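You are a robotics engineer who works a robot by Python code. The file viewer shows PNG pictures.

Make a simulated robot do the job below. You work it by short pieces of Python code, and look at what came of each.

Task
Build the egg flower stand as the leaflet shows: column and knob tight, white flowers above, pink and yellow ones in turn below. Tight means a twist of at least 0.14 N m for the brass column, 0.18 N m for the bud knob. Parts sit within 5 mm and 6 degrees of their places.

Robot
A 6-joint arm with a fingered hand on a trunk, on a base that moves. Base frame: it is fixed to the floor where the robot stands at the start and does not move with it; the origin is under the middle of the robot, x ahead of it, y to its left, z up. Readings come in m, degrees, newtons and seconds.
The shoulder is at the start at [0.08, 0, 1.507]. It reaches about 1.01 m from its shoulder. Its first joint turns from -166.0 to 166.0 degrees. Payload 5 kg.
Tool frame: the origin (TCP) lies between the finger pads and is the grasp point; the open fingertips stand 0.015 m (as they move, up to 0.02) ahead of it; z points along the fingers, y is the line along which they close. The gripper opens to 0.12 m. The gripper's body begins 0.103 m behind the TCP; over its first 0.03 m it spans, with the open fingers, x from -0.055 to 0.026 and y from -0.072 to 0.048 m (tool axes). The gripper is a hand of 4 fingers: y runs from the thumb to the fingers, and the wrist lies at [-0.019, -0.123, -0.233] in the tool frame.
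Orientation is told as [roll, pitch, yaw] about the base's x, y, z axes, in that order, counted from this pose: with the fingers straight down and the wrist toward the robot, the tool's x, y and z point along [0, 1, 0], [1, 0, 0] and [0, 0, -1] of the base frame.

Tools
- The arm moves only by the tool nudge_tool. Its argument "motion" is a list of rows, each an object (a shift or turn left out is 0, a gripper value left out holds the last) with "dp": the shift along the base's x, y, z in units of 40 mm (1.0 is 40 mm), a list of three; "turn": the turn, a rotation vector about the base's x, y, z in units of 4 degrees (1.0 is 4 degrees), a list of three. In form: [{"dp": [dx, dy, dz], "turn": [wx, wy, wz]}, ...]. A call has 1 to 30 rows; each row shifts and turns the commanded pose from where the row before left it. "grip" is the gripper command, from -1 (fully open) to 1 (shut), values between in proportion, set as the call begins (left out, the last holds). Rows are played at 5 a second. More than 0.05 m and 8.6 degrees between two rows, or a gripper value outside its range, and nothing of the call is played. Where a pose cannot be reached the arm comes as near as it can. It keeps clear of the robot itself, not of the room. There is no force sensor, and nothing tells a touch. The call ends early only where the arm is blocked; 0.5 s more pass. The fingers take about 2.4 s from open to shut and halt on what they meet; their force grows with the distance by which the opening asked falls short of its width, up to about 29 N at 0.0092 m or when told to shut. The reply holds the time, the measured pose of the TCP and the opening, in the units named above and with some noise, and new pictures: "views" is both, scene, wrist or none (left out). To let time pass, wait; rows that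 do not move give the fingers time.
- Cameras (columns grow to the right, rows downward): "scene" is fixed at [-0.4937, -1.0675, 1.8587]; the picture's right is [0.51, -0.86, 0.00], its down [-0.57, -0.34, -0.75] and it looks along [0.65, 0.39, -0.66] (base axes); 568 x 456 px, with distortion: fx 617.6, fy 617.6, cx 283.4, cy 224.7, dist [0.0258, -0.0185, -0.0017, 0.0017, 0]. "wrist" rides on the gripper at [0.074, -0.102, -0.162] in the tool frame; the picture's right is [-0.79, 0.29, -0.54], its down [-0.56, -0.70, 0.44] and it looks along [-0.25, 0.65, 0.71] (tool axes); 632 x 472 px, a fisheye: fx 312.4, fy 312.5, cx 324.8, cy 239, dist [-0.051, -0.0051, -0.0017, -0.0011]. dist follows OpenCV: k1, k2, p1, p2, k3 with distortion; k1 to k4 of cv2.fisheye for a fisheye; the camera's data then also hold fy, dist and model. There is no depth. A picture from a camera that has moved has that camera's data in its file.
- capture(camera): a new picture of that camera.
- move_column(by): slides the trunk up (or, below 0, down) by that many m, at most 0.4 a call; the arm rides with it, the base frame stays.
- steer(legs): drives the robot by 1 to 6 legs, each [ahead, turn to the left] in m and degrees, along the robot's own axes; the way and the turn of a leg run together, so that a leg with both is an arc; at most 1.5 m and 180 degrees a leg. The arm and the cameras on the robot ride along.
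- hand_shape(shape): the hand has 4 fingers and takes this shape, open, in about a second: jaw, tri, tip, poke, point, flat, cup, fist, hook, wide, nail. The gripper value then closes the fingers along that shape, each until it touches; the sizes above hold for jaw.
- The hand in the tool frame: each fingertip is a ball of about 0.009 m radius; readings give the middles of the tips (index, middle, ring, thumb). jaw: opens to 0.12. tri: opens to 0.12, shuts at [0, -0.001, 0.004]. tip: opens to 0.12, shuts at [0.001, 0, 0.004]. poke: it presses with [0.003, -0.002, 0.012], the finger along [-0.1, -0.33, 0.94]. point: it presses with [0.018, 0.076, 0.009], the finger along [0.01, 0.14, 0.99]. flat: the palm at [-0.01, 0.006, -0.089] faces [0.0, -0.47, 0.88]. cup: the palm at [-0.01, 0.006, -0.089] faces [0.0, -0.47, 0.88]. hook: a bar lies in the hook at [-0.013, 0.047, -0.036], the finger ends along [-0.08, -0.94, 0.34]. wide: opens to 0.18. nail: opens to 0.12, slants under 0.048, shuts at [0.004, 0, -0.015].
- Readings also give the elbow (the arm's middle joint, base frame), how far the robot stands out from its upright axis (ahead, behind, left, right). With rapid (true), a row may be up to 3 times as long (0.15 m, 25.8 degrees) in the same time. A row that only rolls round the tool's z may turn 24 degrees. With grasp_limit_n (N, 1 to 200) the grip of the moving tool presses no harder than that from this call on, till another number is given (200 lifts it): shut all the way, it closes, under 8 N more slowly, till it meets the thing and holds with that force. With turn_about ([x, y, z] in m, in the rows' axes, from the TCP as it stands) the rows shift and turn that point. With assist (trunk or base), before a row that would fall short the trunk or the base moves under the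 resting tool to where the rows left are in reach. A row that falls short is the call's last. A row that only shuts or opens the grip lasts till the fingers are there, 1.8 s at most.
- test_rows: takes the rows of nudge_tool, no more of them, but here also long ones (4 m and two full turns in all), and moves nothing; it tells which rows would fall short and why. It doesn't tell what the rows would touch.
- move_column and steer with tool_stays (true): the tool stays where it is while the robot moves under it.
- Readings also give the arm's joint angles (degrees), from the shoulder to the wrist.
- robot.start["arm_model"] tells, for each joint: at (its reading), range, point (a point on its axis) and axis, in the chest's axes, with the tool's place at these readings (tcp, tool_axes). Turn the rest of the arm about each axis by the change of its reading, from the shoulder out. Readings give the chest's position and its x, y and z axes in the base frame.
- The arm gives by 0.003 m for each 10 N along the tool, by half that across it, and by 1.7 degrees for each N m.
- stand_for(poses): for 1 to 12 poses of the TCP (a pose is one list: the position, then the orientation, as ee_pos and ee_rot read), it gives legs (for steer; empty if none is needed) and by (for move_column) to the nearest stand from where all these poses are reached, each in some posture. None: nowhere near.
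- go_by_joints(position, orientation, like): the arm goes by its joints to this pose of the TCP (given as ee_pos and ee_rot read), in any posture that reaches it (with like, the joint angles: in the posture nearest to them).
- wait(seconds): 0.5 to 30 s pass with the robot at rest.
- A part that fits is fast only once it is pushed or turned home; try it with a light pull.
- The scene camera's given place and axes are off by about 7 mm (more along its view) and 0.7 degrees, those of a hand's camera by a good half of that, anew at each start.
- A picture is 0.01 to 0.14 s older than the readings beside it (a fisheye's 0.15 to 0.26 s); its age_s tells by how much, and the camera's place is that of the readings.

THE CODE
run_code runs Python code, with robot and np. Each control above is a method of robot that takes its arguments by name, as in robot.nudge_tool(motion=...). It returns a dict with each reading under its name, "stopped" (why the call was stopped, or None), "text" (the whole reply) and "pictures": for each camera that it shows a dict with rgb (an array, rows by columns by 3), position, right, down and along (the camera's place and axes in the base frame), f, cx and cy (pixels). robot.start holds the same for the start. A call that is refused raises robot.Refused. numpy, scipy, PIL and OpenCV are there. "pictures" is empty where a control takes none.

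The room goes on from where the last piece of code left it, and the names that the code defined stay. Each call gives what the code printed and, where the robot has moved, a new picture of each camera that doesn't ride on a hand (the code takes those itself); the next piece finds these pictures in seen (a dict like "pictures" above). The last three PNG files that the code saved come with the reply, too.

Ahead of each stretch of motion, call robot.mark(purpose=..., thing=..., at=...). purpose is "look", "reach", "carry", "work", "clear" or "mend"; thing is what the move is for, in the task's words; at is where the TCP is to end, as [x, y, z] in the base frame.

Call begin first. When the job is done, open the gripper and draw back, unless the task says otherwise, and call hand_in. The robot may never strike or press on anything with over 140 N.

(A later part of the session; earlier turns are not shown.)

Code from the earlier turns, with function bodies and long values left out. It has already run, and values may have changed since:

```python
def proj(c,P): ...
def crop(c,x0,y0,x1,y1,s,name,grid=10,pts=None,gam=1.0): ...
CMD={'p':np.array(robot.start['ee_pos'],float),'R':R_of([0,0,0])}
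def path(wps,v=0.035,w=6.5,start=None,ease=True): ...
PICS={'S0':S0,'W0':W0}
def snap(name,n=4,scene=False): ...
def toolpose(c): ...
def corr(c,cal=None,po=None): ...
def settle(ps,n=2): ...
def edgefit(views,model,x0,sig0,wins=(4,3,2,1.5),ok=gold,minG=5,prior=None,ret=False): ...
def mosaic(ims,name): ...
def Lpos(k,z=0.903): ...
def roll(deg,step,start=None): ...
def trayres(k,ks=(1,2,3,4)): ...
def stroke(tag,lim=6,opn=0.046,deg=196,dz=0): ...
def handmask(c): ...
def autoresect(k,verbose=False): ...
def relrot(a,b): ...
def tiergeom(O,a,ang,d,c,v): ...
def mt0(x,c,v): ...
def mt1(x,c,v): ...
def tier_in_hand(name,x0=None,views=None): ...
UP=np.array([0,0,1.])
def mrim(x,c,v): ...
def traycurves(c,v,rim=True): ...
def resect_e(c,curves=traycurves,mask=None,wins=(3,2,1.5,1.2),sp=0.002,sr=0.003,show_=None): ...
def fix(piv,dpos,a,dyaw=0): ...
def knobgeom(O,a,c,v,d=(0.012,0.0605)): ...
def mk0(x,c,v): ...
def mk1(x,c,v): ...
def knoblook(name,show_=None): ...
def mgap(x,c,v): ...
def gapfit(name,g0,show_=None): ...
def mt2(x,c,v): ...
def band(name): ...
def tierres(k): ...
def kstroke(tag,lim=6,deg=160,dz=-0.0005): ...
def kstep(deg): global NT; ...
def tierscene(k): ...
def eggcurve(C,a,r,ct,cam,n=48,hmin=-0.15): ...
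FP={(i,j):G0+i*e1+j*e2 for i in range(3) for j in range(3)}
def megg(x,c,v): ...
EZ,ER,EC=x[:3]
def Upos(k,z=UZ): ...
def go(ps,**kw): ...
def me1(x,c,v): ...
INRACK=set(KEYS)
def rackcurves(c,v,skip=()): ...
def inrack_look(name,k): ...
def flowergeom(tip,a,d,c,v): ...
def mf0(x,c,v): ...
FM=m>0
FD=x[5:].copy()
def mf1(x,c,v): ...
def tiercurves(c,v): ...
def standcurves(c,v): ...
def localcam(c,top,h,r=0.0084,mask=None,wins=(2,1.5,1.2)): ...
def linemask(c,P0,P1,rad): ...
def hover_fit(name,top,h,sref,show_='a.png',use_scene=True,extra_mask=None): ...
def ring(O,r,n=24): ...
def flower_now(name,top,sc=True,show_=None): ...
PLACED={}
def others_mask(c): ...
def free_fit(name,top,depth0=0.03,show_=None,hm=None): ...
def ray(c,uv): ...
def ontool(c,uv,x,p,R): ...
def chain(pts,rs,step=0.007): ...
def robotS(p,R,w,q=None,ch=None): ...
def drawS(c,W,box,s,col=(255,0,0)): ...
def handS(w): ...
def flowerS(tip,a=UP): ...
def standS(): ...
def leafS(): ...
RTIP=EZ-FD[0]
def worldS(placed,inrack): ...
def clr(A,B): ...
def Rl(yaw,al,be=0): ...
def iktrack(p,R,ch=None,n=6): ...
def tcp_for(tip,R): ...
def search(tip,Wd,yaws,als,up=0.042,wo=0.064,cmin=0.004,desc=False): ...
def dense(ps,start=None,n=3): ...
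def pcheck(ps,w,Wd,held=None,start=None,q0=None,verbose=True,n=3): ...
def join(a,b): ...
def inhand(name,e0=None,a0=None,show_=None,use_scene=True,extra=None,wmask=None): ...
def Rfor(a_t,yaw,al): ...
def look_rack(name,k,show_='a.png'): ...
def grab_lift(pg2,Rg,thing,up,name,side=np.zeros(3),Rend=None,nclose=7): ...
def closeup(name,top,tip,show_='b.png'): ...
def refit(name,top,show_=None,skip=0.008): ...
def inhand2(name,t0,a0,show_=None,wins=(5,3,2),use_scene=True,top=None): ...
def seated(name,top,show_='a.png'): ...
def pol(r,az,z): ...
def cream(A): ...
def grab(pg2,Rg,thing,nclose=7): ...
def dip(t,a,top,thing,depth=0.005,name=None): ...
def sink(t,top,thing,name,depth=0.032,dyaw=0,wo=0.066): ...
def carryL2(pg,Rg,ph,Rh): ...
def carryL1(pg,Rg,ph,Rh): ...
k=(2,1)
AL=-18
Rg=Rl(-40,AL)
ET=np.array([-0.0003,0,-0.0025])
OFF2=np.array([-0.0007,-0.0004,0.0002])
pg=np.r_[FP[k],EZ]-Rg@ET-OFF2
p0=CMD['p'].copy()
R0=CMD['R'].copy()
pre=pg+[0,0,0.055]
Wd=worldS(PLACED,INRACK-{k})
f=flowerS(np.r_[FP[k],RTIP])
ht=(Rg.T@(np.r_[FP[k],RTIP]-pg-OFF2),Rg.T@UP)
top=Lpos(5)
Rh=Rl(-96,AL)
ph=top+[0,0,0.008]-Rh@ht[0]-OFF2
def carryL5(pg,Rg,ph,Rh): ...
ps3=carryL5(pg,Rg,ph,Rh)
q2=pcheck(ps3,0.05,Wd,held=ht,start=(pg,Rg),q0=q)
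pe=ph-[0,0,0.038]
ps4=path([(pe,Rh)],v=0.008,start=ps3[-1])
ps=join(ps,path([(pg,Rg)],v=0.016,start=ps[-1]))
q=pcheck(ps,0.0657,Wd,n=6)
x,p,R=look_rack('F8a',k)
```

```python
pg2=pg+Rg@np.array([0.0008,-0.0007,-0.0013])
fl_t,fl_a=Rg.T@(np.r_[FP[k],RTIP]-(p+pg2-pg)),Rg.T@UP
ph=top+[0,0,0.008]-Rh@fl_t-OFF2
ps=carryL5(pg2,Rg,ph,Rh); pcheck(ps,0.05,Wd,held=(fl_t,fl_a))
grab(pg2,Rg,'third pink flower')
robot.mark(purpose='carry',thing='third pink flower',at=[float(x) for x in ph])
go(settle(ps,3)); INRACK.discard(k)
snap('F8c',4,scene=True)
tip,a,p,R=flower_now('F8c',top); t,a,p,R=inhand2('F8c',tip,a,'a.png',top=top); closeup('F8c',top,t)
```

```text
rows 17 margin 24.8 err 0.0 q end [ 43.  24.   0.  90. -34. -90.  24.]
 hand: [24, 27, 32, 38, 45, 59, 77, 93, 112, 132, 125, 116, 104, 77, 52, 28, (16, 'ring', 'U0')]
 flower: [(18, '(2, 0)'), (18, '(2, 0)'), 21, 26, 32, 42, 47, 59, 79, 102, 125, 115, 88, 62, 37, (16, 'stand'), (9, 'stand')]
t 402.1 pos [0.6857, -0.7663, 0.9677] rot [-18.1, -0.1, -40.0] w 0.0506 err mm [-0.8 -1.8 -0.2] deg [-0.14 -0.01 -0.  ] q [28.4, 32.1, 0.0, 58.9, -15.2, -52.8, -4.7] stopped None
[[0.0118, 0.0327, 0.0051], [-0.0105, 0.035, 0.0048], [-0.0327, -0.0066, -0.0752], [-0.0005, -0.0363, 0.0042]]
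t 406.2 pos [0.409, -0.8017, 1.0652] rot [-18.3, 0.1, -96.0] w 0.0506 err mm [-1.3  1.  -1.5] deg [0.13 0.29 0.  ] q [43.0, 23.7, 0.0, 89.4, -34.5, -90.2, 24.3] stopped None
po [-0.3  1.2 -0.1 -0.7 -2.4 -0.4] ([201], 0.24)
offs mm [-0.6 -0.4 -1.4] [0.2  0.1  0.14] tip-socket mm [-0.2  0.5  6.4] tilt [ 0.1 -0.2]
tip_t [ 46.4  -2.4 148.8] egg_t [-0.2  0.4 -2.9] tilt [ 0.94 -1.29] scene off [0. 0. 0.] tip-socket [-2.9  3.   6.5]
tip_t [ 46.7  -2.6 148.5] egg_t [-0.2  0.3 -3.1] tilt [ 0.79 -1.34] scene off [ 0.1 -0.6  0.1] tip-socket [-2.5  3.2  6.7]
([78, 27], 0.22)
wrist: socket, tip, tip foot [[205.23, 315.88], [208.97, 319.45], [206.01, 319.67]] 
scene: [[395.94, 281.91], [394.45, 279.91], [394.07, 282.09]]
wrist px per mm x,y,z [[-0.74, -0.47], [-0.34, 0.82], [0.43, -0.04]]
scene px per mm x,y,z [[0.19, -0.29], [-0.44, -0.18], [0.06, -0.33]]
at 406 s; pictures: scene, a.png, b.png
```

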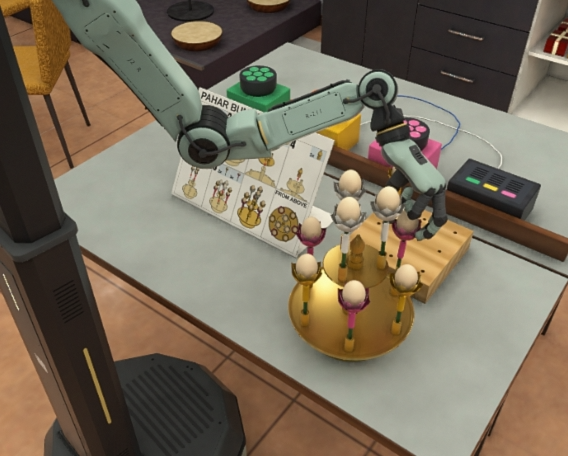

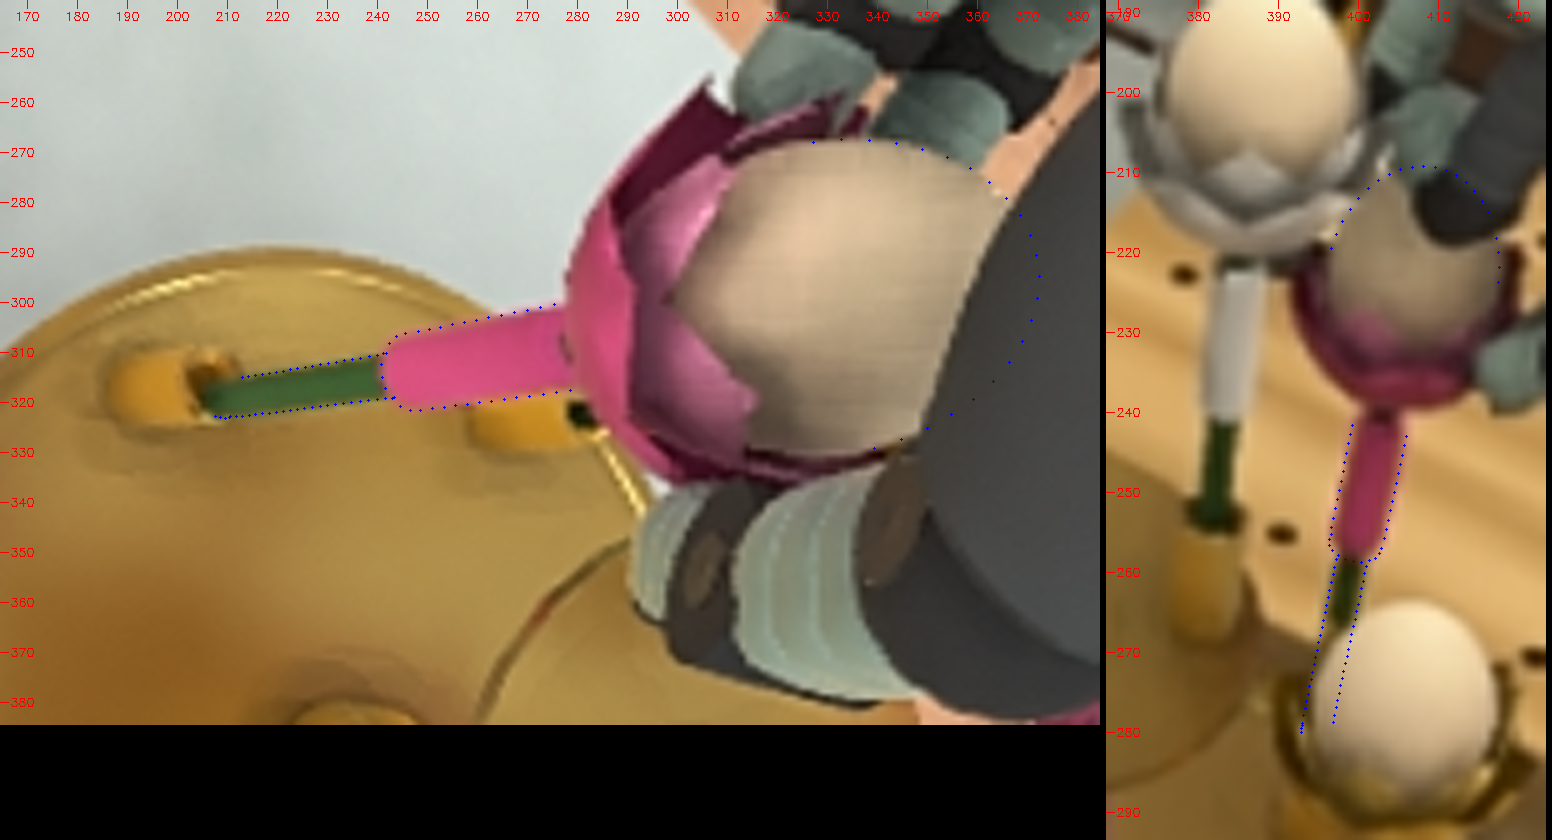

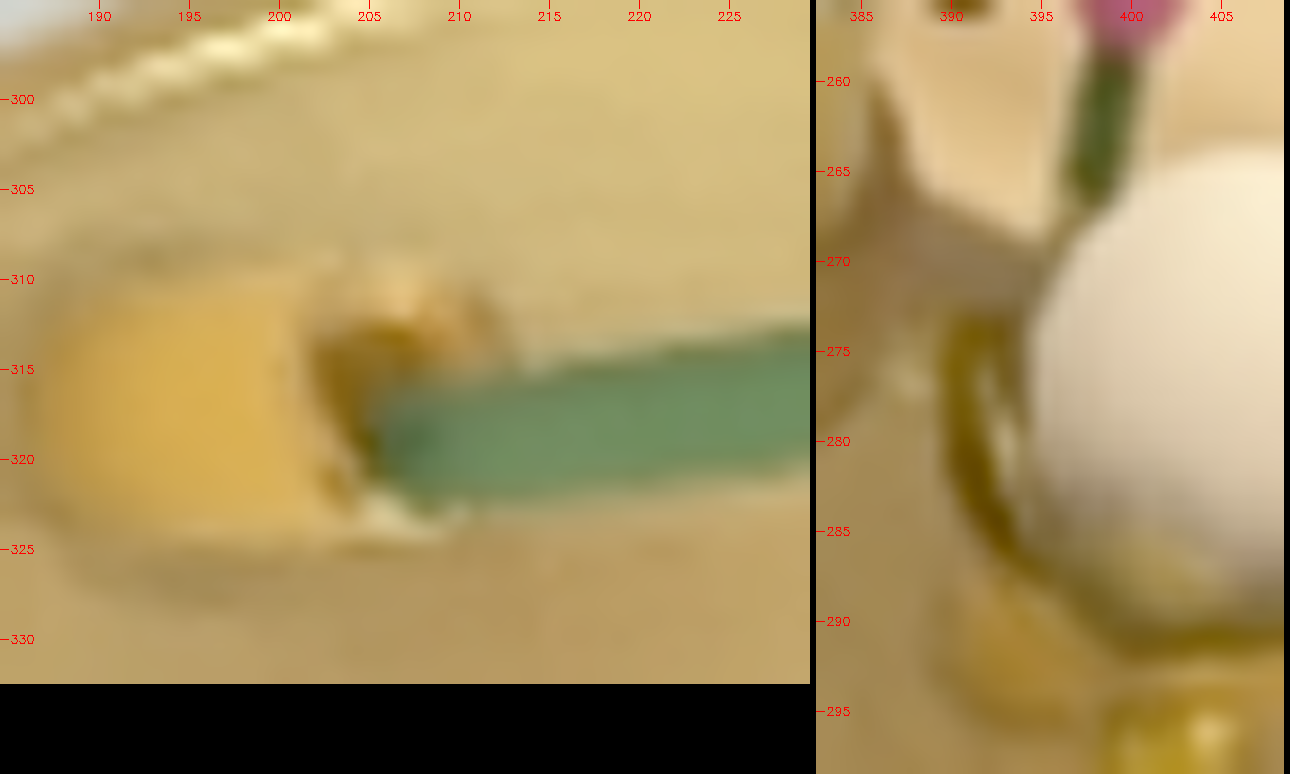

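```python
def localsock(name,top,t,a,show_='c.png'):
    cw=corr(PICS[name]); cw['mask']=linemask(cw,t,t+a*0.12,0.0052)|FM
    def mod(x,cc,v):
        P,T,vis=traycurves(cc,v,False); sel=np.linalg.norm(P[:,:2]-top[:2],axis=1)<0.015
        return P[sel]+np.r_[x,0],T[sel],(vis[sel] if v else None)
    x=edgefit([cw],mod,[0,0],np.array([.003,.003]),wins=(2.5,2,1.5),ok=None,minG=3); print('socket shift mm',(x*1000).round(2),edgefit.info,edgefit.sd)
    uv=proj(cw,top).astype(int); ims=[]
    for y in (np.zeros(2),x):
        P,T,v=mod(y,cw,True); ims.append(crop(cw,uv[0]-25,uv[1]-18,uv[0]+18,uv[1]+18,16,None,grid=5,gam=0.7,pts=proj(cw,P[v])))
    mosaic(ims,show_); return x
localsock('F8c',top,t,a)
cw=corr(PICS['F8c']); P,T,v=standcurves(cw,True); crop(cw,100,260,400,472,4,'d.png',grid=20,pts=proj(cw,P[v]));
```

```text
socket shift mm [-1.    0.13] ([36], 0.17) [0.0003 0.0002]
at 406 s; pictures: c.png, d.png
```

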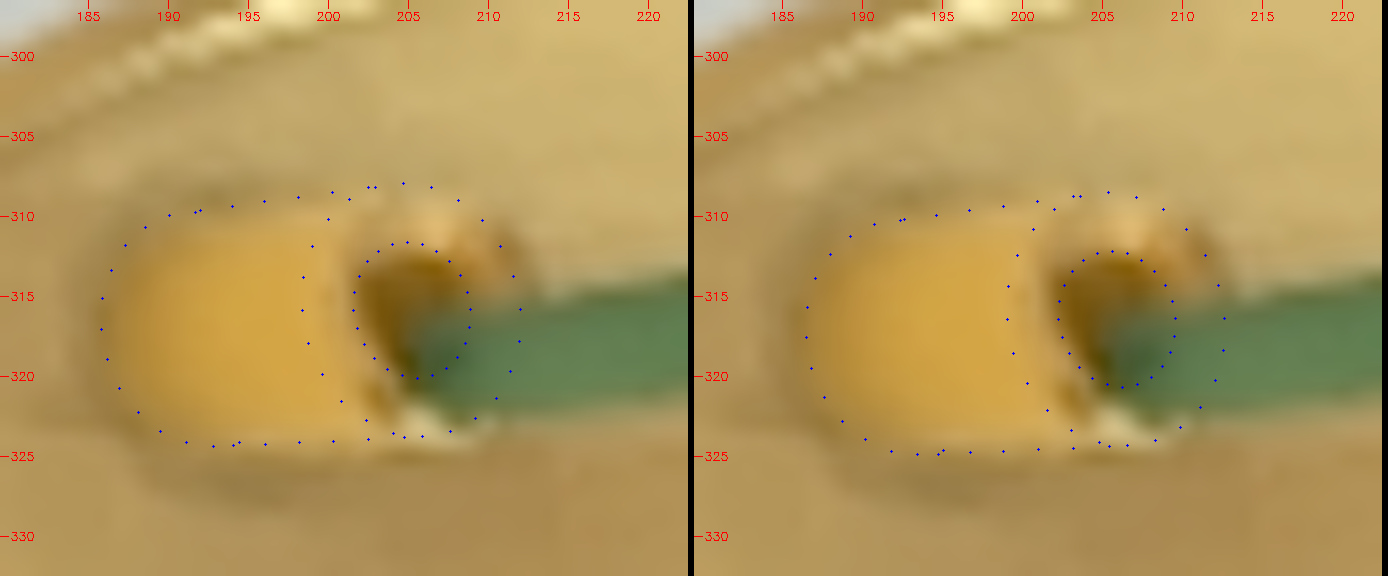

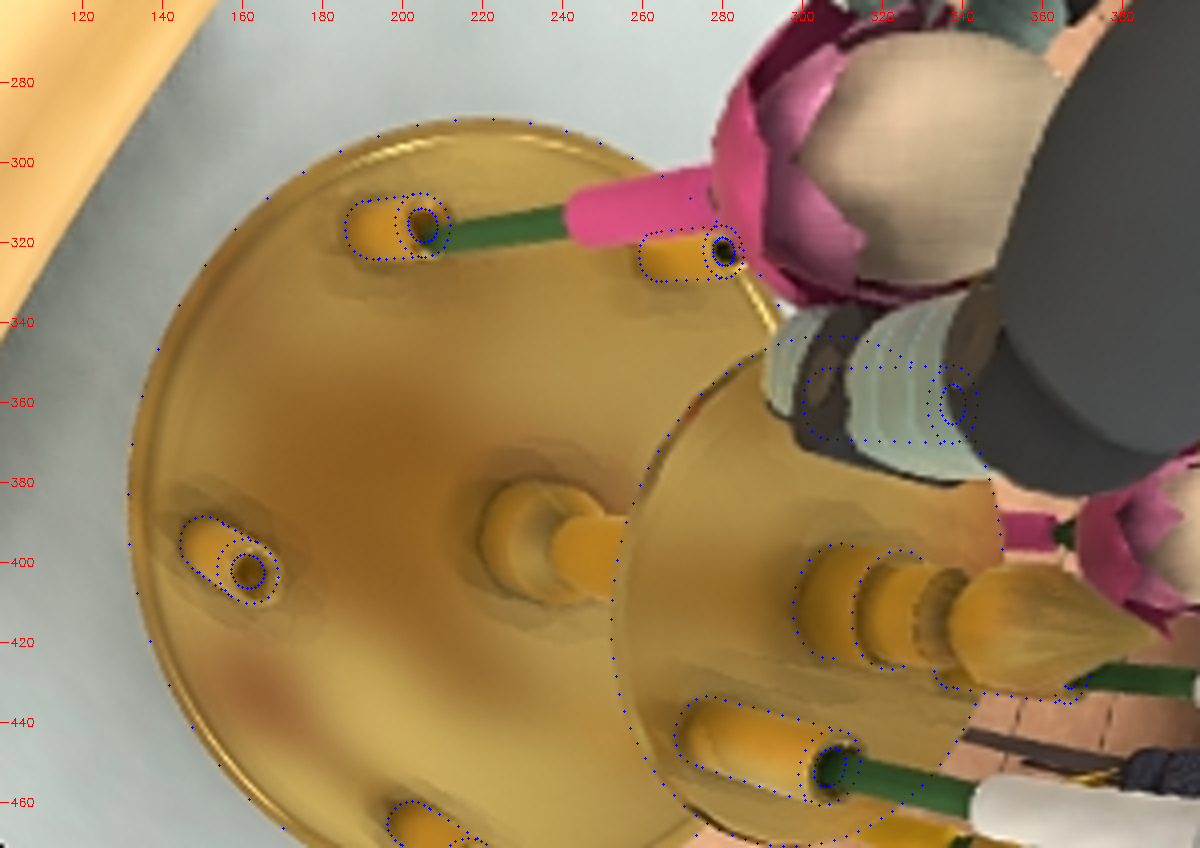

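```python
t=top+[-0.0016,0.003,0.0066]
tt=t+[-0.001,0.0001,0]; fl_t,fl_a=R.T@(tt-p),R.T@a
t,a,p,R=dip(t,a,top,'third pink flower',depth=0.007,name='F8d')
```

```text
t 407.9 pos [0.4078, -0.8028, 1.0538] rot [-17.1, -1.4, -96.0] w 0.0506 err mm [-1.9 -0.7  0.6] deg [-0.15  0.04  0.01] q [43.0, 22.1, 0.0, 89.5, -34.5, -87.4, 26.1] stopped None
po [ 0.3  1.2  1.   0.2 -4.  -0.5] ([178], 0.23)
offs mm [-1.3 -1.1 -0.5] [-0.04 -0.11  0.2 ] tip-socket mm [-1.1 -1.1 -6.1] tilt [-0.2  0.2]
tip_t [ 46.5  -3.  148.5] egg_t [-0.1  0.2 -3.2] tilt [-0.08  0.13] scene off [0. 0. 0.] tip-socket [-1.2 -0.6 -6. ]
tip_t [ 46.3  -2.8 148.9] egg_t [-0.3  0.5 -2.9] tilt [-0.1   0.11] scene off [ 0.1 -0.6  0. ] tip-socket [-1.4 -0.8 -6.3]
([68, 15], 0.2)
wrist: socket, tip, tip foot [[210.6, 319.44], [209.12, 319.82], [211.98, 319.4]] 
scene: [[395.94, 281.91], [395.69, 284.52], [396.04, 282.48]]
wrist px per mm x,y,z [[-0.77, -0.48], [-0.34, 0.85], [0.46, -0.07]]
scene px per mm x,y,z [[0.19, -0.29], [-0.44, -0.18], [0.06, -0.33]]
at 408 s; pictures: scene, a.png, b.png
```

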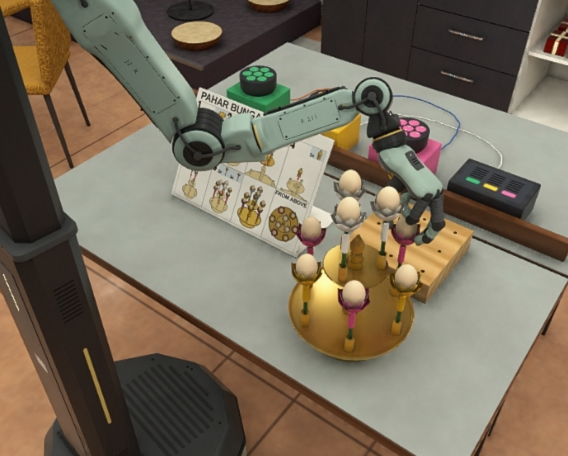

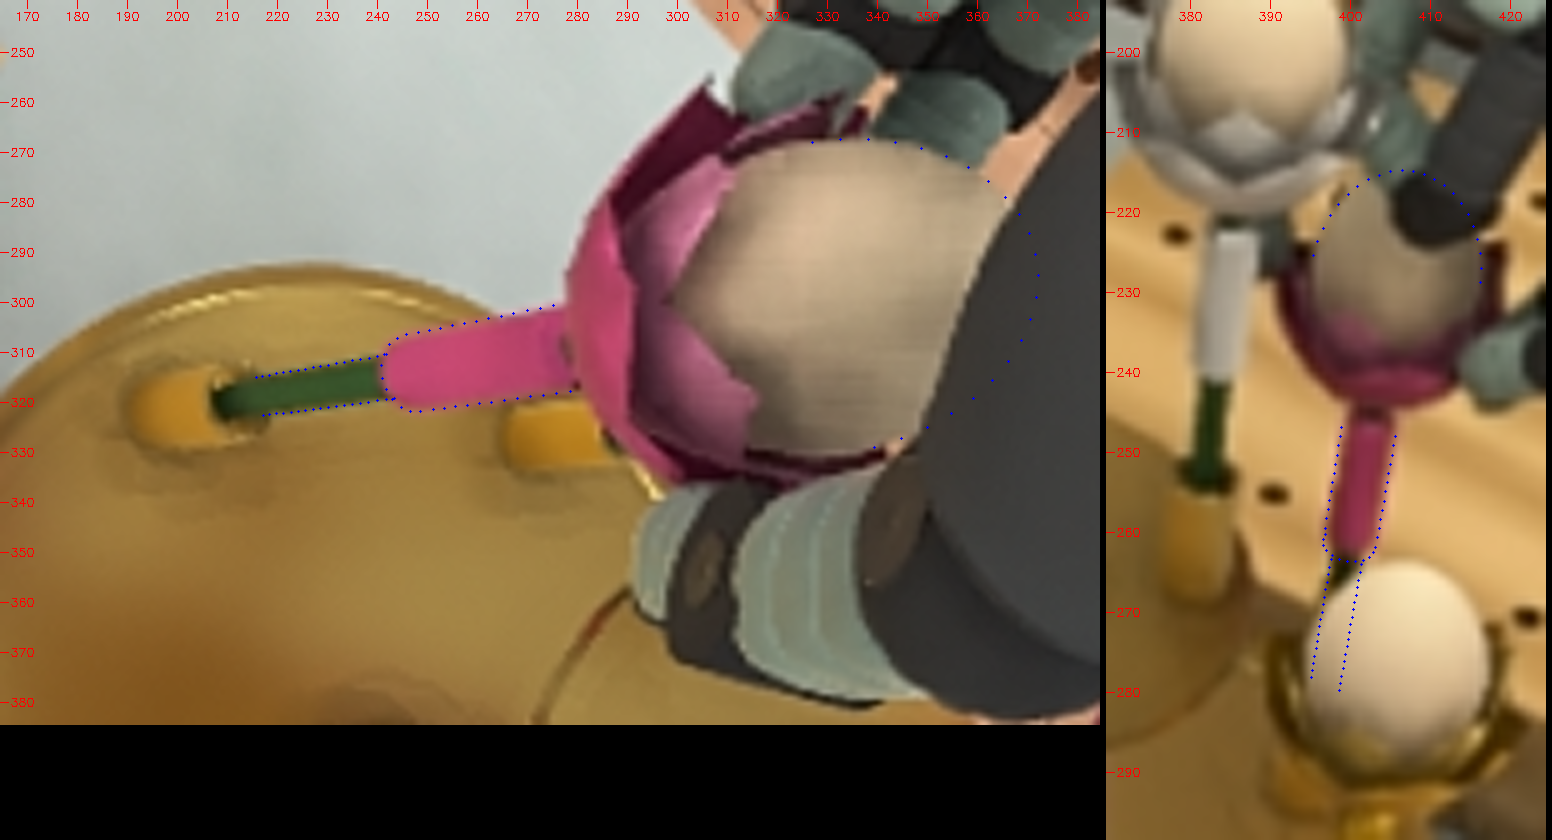

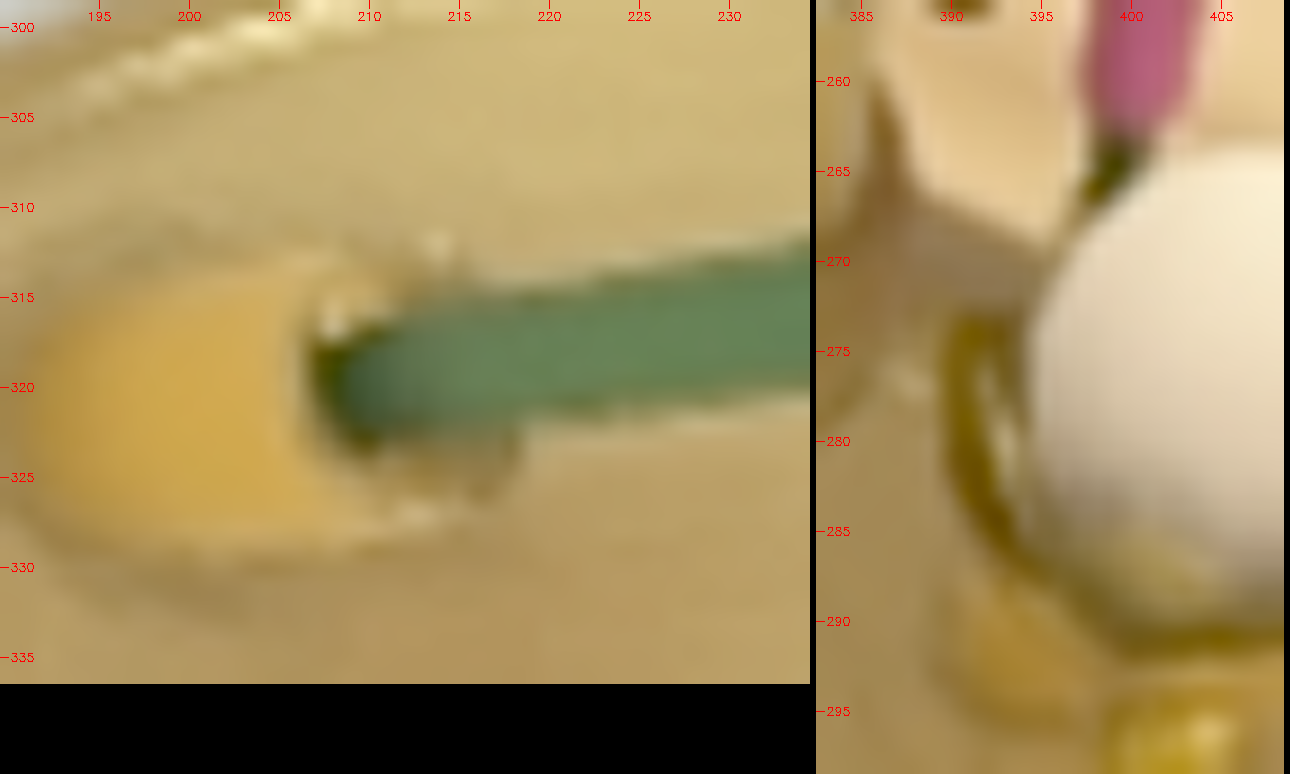

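```python
t2=top+np.array([-0.0003,-0.0006,-0.0062])
t,a,p,R=sink(t2,top,'third pink flower','F8g',depth=0.0298,wo=0.066)
```

```text
rows 6 margin 27.6 err 0.0 q end [ 43.  21.   0.  87. -35. -85.  28.]
 hand: [(19, 'palm', 'U0'), (18, 'palm', 'U0'), (17, 'palm', 'U0'), (16, 'palm', 'U0'), (16, 'palm', 'U0'), (16, 'palm', 'U0')]
t 409.4 pos [0.4071, -0.8015, 1.0304] rot [-17.1, -1.4, -96.0] w 0.0505 err mm [-2.8  0.2  0.8] deg [-0.15  0.04  0.01] q [43.1, 21.1, 0.0, 86.9, -34.7, -84.3, 28.1] stopped None
t 411.2 pos [0.4059, -0.8029, 1.0301] rot [-17.1, -1.4, -96.0] w 0.066 err mm [-4.  -1.2  0.5] deg [-0.15  0.04  0.01] q [43.1, 21.2, 0.0, 86.9, -34.6, -84.4, 28.0] stopped None
held:
po [ 1.7  1.4 -1.1  4.8 -4.1 -2. ] ([167], 0.23)
depth mm 29.1 tilt [-2.3  0.1] sd [0.0013 0.0133 0.0091] ([40], 0.39)
tip_t [ 47.2  -3.2 149.6] egg_t [ 0.1  1.3 -1.9] tilt [-0.24 -0.19] scene off [0. 0. 0.] tip-socket [ -2.3   0.3 -29.3]
tip_t [ 47.1  -3.2 149.3] egg_t [ 0.4  1.  -2.3] tilt [-0.08 -0.11] scene off [ 0. -0.  0.] tip-socket [ -2.3   0.3 -29. ]
([53, 6], 0.15)
free:
po [ 1.1  1.  -0.   0.9 -0.8  0.2] ([160], 0.28)
depth mm 31.7 tilt [-2.5 -2.9] sd [0.0015 0.0173 0.0132] ([38], 0.3)
tip_t [ 48.6  -3.7 151.7] egg_t [-1.   8.   1.3] tilt [-1.61 -2.81] scene off [0. 0. 0.] tip-socket [ -1.3   0.4 -32.9]
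tip_t [ 47.8  -3.3 150.6] egg_t [ 0.6  6.2 -0.7] tilt [-0.64 -2.14] scene off [0.  0.1 0.1] tip-socket [ -1.7   0.1 -31.7]
([48, 7], 0.22)
at 411 s; pictures: scene, a.png
```

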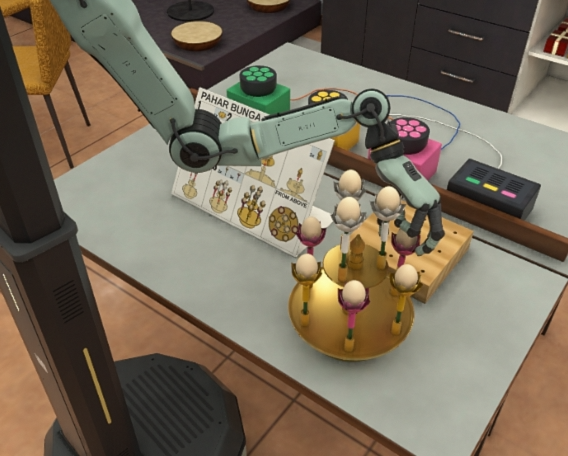

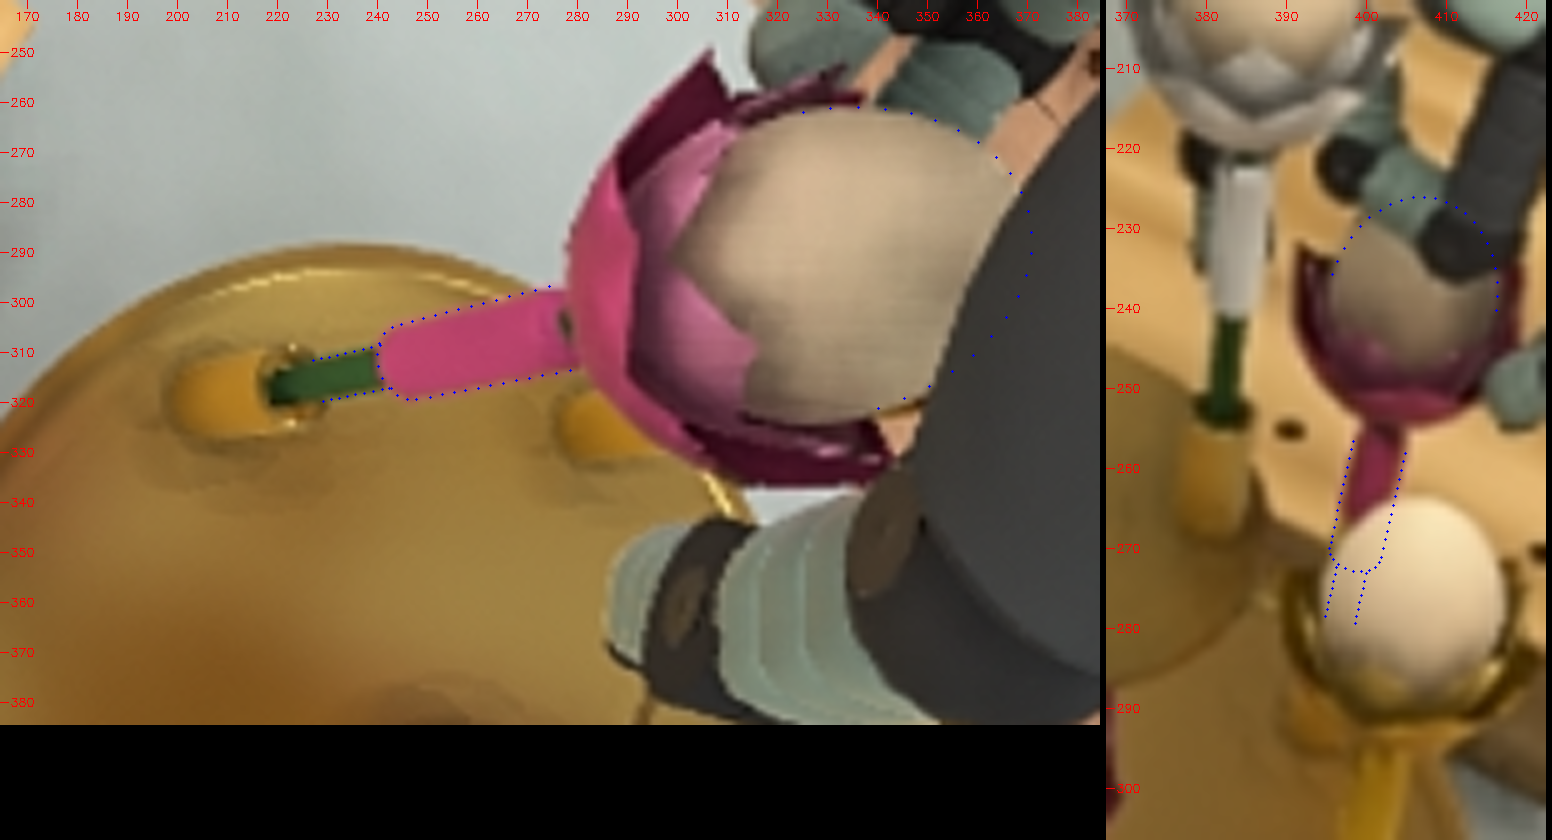

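```python
PLACED['L5']=Lpos(5)-[0,0,0.03]
k=(2,0); AL=-19; Rg=Rl(-60,AL)
pg=np.r_[FP[k],EZ]-Rg@ET-np.array([-0.0009,-0.0012,-0.0005]); print(pg)
p0=CMD['p'].copy(); R0=CMD['R'].copy()
pre=pg+[0,0,0.055]
ps=path([(p0-0.03*R0[:,2]+0.003*R0[:,1],R0),(p0-0.06*R0[:,2]+[0.014,-0.006,0],Rl(-95,-18)),(np.array([0.56,-0.755,1.092]),Rl(-78,AL)),(pre+[-0.022,-0.01,0.032],Rl(-63,AL)),(pre,Rg)],v=0.038)
ps=join(ps,path([(pg,Rg)],v=0.016,start=ps[-1]))
Wd=worldS(PLACED,INRACK-{k})
q=pcheck(ps,0.066,Wd,n=5)
f=flowerS(np.r_[FP[k],RTIP]); print([round(clr(robotS(p+OFF2,R,0.066),(f,np.array(['f']*len(f))))[0]*1000) for p,R in ps[-7:]])
ht=(Rg.T@(np.r_[FP[k],RTIP]-pg-OFF2),Rg.T@UP)
top=Lpos(0); Rh=Rl(-61,AL); ph=top+[0,0,0.008]-Rh@ht[0]-OFF2; print(ph)
def carryL0(pg,Rg,ph,Rh):
    ps=path([(pg+[0,0,0.05],Rg)],v=0.014,start=(pg,Rg))[:-1]
    return ps+path([(pg+[-0.008,0.0,0.088],Rg),(np.array([0.57,-0.68,1.076]),Rl(-60,AL)),(pol(0.137,24,1.072),Rl(-61,AL)),(ph,Rh)],v=0.028,start=ps[-1])
ps3=carryL0(pg,Rg,ph,Rh); q2=pcheck(ps3,0.05,Wd,held=ht,start=(pg,Rg),q0=q)
pe=ph-[0,0,0.038]; ps4=path([(pe,Rh)],v=0.008,start=ps3[-1]); q3=pcheck(ps4,0.066,Wd,start=ps3[-1],q0=q2)
```

```text
[ 0.6952 -0.6837  0.9676]
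rows 15 margin 23.9 err 0.0 q end [ 17.  30.   0.  63. -33. -68.  27.]
 hand: [(3, 'fing', 'L5'), (10, 'thumb', 'L5'), 34, 51, 72, 101, 120, 100, 88, 80, 74, 70, 67, 64, 63]
[61, 36, 25, 13, 6, 3, 3]
[ 0.4223 -0.6957  1.0678]
rows 17 margin 28.1 err 0.0 q end [ 41.   5.   0. 116. -18. -84.  -6.]
 hand: [65, 71, 74, 77, 80, 84, 83, 75, 73, 73, 80, 91, 102, 76, 51, 27, (16, 'ring', 'U1')]
 flower: [92, 93, 96, 98, 101, 104, 103, 97, 93, 92, 94, 101, 84, 59, 35, (15, 'stand'), (9, 'stand')]
rows 6 margin 30.9 err 0.0 q end [ 41.   3.   0. 112. -18. -78.  -4.]
 hand: [(17, 'ring', 'U1'), (18, 'ring', 'U1'), 21, 23, 21, 20]
at 411 s; pictures: none, as the robot has not moved
```

```python
robot.mark(purpose='reach',thing='third yellow flower',at=[float(x) for x in pg])
go(settle(ps,2))
c=snap('F9a',4,scene=True); c['po']=np.zeros(6); p,R=toolpose(c); cw=corr(c); cw['mask']=FM
def mrk(x,cc,v):
    P,T,vis=flowergeom(x[:3]-UP*FD[0],UP,FD,cc,v)
    if v: vis&=P[:,2]>0.865
    return P,T,vis
x=edgefit([cw],mrk,p+R@ET,np.array([.003,.003,.003]),wins=(5,3,2,1.5),ok=None); print('egg in tool',(R.T@(x-p)*1000).round(1),edgefit.info,edgefit.sd)
P,T,v=mrk(x,cw,True); cs=corr(PICS['F9as']); us=proj(cs,np.r_[FP[k],EZ]).astype(int)
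mosaic([crop(cw,180,180,430,420,4,None,grid=20,pts=proj(cw,P[v])),crop(cs,us[0]-50,us[1]-60,us[0]+50,us[1]+60,7,None)],'a.png')
```

```text
t 414.7 pos [0.6927, -0.6836, 0.9671] rot [-19.0, 0.1, -60.1] w 0.0656 err mm [-2.5  0.1 -0.5] deg [ 0.09  0.05 -0.1 ] q [17.5, 29.2, 0.0, 63.4, -33.2, -67.8, 27.0] stopped None
egg in tool [ 0.3  1.6 -3.7] ([40], 0.21) [0.0001 0.0004 0.0005]
at 415 s; pictures: scene, a.png
```

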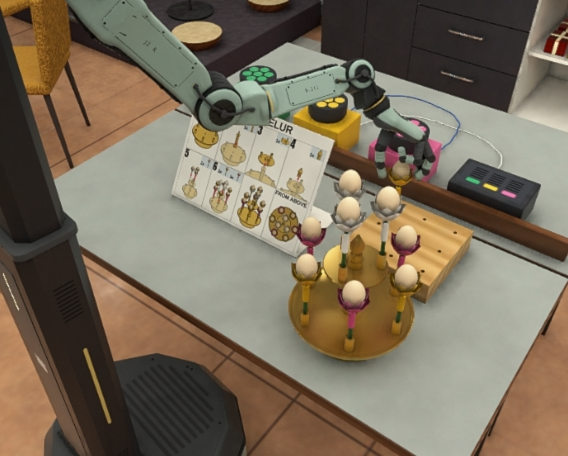

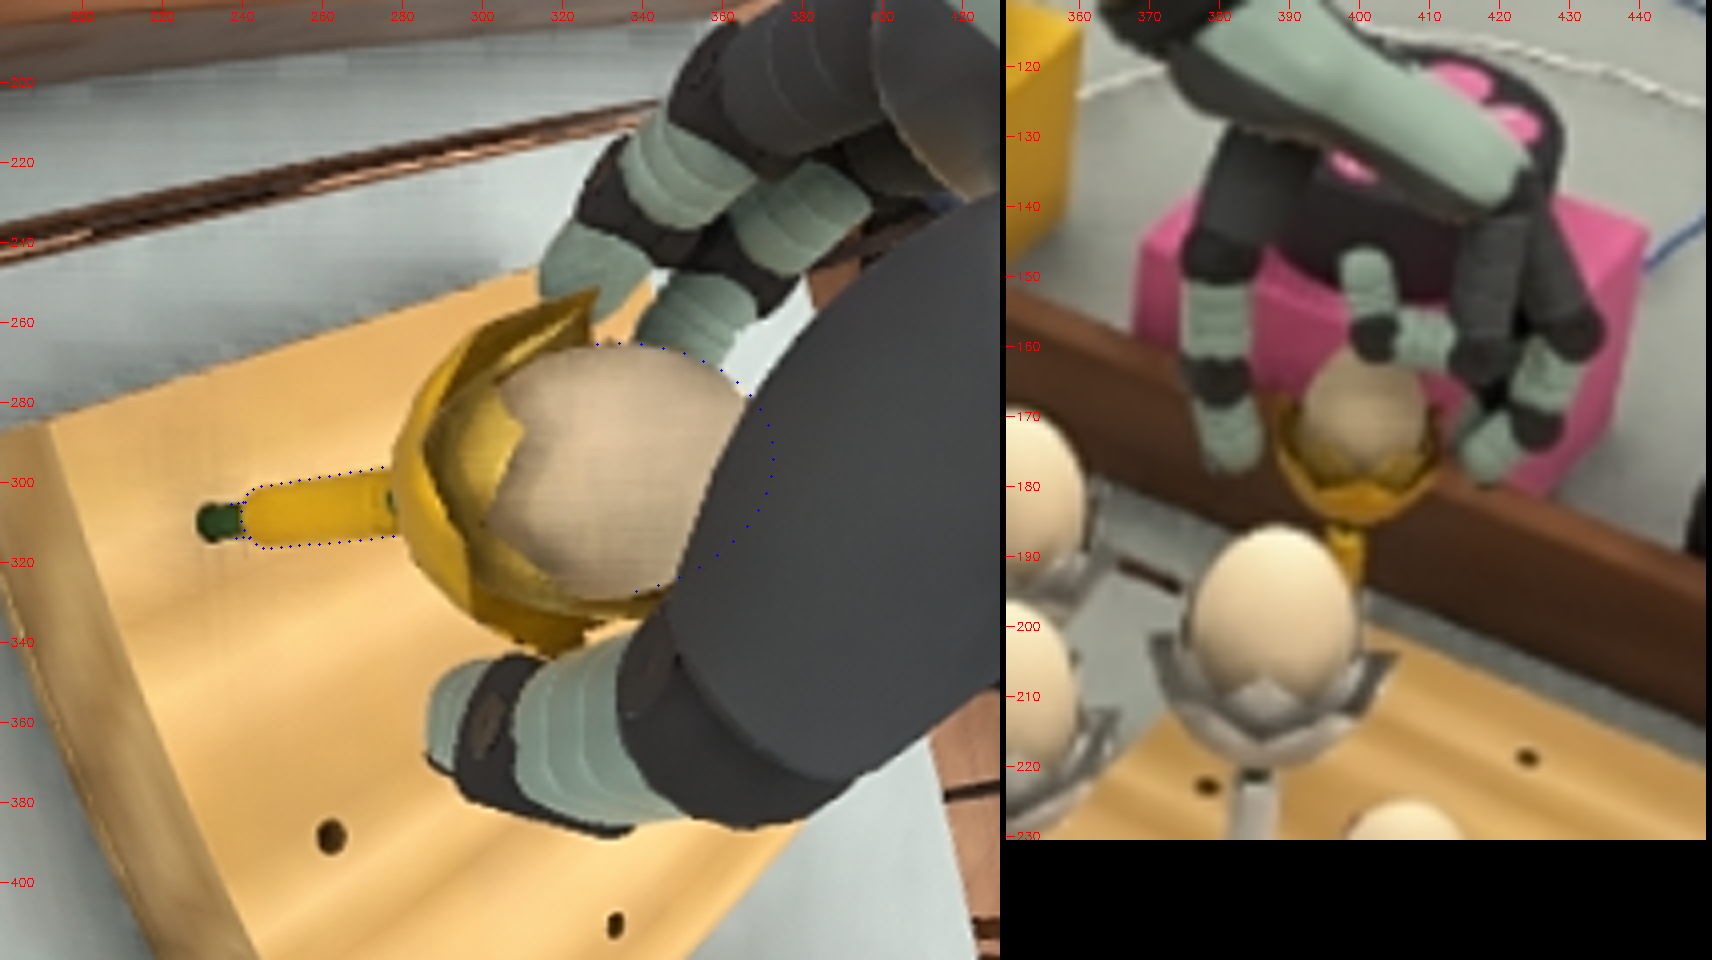

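```python
dd=np.array([0.0005,0.0012,-0.0009]); pg2=pg+Rg@dd
fl_a=Rg.T@UP; fl_t=R.T@(x-p)-dd-fl_a*FD[0]
ph=top+[0,0,0.008]-Rh@fl_t-OFF2
ps=carryL0(pg2,Rg,ph,Rh); pcheck(ps,0.05,Wd,held=(fl_t,fl_a))
grab(pg2,Rg,'third yellow flower')
robot.mark(purpose='carry',thing='third yellow flower',at=[float(x) for x in ph])
go(settle(ps,3)); INRACK.discard(k)
snap('F9c',4,scene=True)
tip,a,p,R=flower_now('F9c',top); t,a,p,R=inhand2('F9c',tip,a,'a.png',top=top); sh=localsock('F9c',top,t,a)
```

```text
rows 17 margin 28.1 err 0.0 q end [ 41.   5.   0. 116. -18. -84.  -6.]
 hand: [65, 71, 75, 78, 81, 86, 84, 75, 73, 74, 80, 91, 101, 75, 50, 27, (16, 'ring', 'U1')]
 flower: [92, 94, 96, 99, 102, 105, 104, 97, 93, 92, 93, 100, 85, 60, 36, (16, 'stand'), (9, 'stand')]
t 416.6 pos [0.6945, -0.6857, 0.9666] rot [-19.0, 0.1, -60.1] w 0.0488 err mm [-2.  -1.3 -1.7] deg [ 0.09  0.05 -0.1 ] q [17.5, 29.6, 0.0, 63.0, -33.2, -67.7, 26.9] stopped None
[[0.0108, 0.0335, 0.005], [-0.0107, 0.0345, 0.0048], [-0.0331, -0.0066, -0.0754], [-0.0001, -0.0361, 0.0035]]
t 420.7 pos [0.4189, -0.6993, 1.0676] rot [-19.0, 0.2, -60.9] w 0.0485 err mm [-2.8 -3.   0.7] deg [0.17 0.1  0.1 ] q [41.6, 5.5, 0.0, 115.7, -17.7, -84.0, -6.5] stopped None
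po [-1.4  2.1 -1.2  6.1 -2.6 -2.7] ([122], 0.24)
offs mm [-0.8 -2.4  0.4] [ 0.12 -0.1   0.52] tip-socket mm [ 0.1 -1.7  8.2] tilt [-0.1 -0.1]
tip_t [ 50.3  -0.5 148.7] egg_t [ 1.2  1.3 -2.2] tilt [ 1.08 -0.2 ] scene off [0. 0. 0.] tip-socket [-1.7 -1.7  7.3]
tip_t [ 50.7  -0.9 148.6] egg_t [ 0.8  1.6 -2.1] tilt [ 0.94 -0.58] scene off [-0.1  0.2 -0. ] tip-socket [-1.5 -1.1  7.2]
([78, 31], 0.19)
socket shift mm [-0.28 -0.08] ([38], 0.33) [0.0002 0.0002]
at 421 s; pictures: scene, a.png, c.png
```

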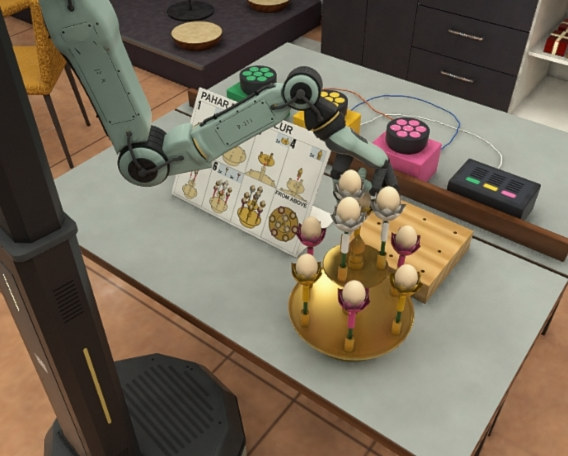

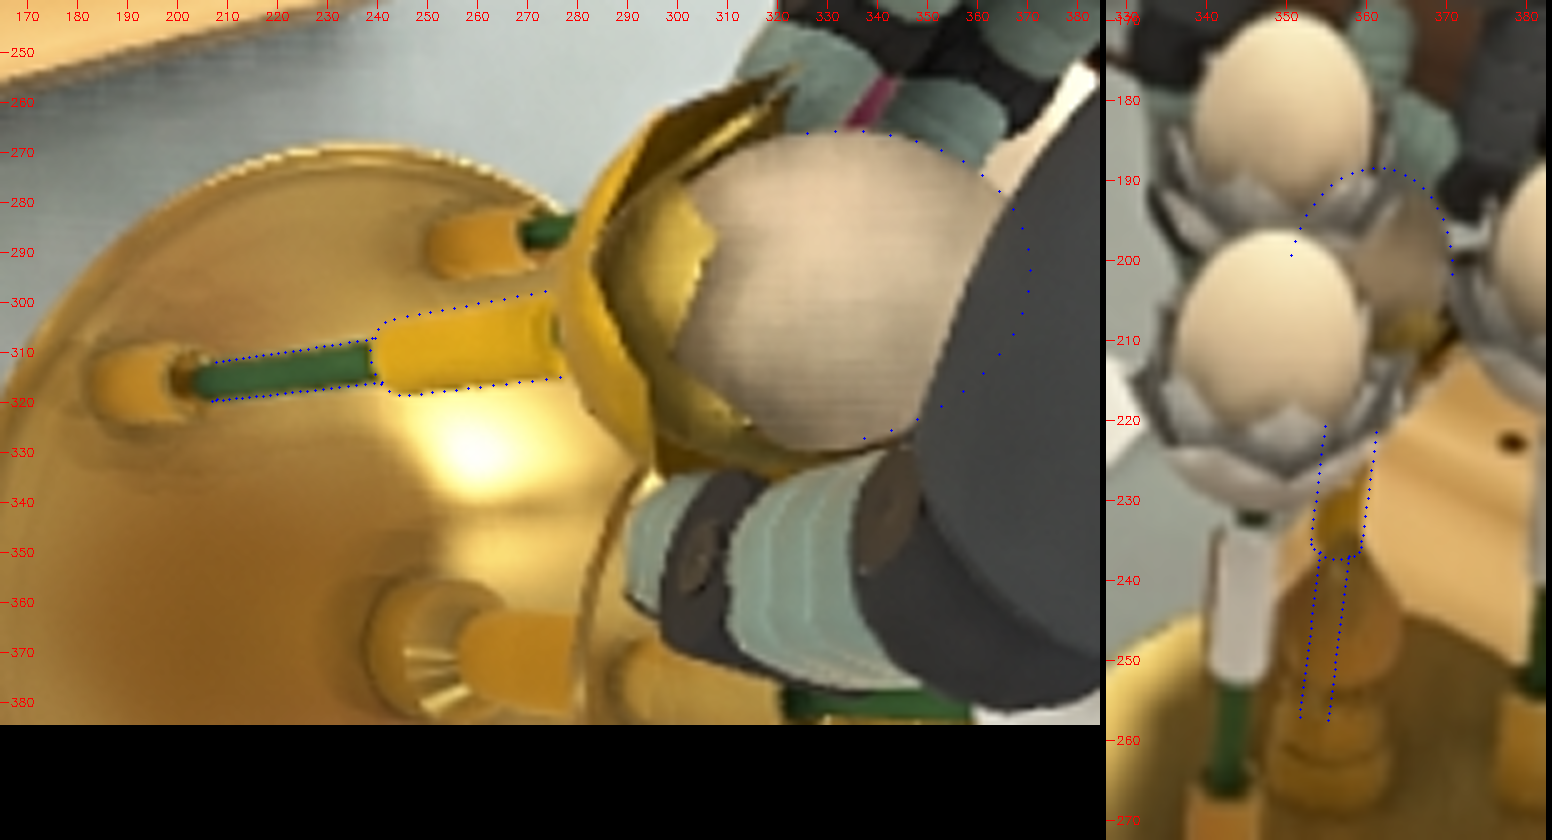

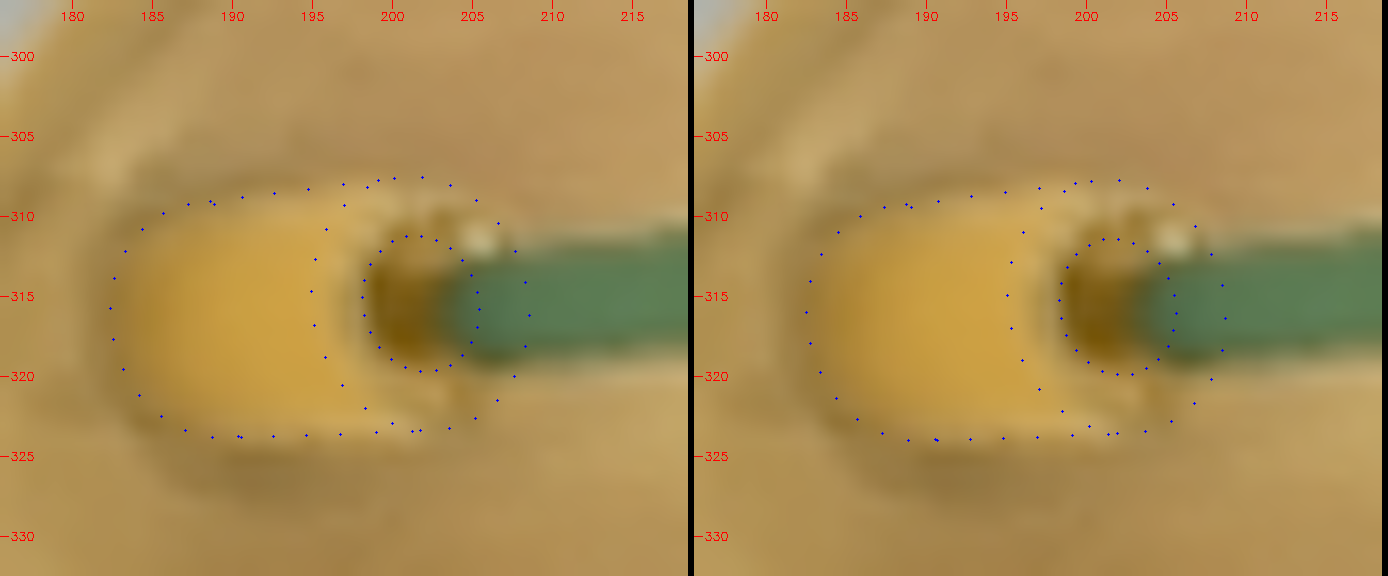

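```python
t=top+[-0.0013,-0.0013,0.0073]; a=np.array([0.017,-0.006,1.]); a/=np.linalg.norm(a)
fl_t,fl_a=R.T@(t+[-0.0003,0,0]-p),R.T@a
t,a,p,R=dip(t,a,top,'third yellow flower',depth=0.007,name='F9d')
```

```text
t 422.4 pos [0.4192, -0.6932, 1.0533] rot [-18.5, -0.8, -60.8] w 0.0485 err mm [-1.2  0.8  0.8] deg [-0.11  0.15  0.2 ] q [41.7, 3.6, 0.0, 115.2, -17.4, -80.9, -5.3] stopped None
po [ 1.9  4.3 -1.3 11.4 -4.7 -0.2] ([102], 0.23)
offs mm [-1.5 -0.6  0.7] [-0.03 -0.22  0.71] tip-socket mm [-0.6  1.4 -6.6] tilt [-0.1  0.1]
tip_t [ 49.4   0.7 149.4] egg_t [ 0.9  1.7 -1.7] tilt [0.04 0.62] scene off [0. 0. 0.] tip-socket [-1.  -0.5 -7.1]
tip_t [ 49.6   0.4 148.8] egg_t [ 1.   1.3 -2.3] tilt [-0.03  0.64] scene off [-0.   0.2  0. ] tip-socket [-0.8 -0.1 -6.5]
([66, 37], 0.22)
wrist: socket, tip, tip foot [[210.41, 314.57], [207.78, 315.64], [210.79, 315.25]] 
scene: [[353.03, 260.7], [352.67, 263.02], [352.89, 260.92]]
wrist px per mm x,y,z [[-0.42, -0.88], [-0.72, 0.41], [0.47, -0.06]]
scene px per mm x,y,z [[0.2, -0.27], [-0.41, -0.16], [0.03, -0.32]]
at 422 s; pictures: scene, a.png, b.png
```

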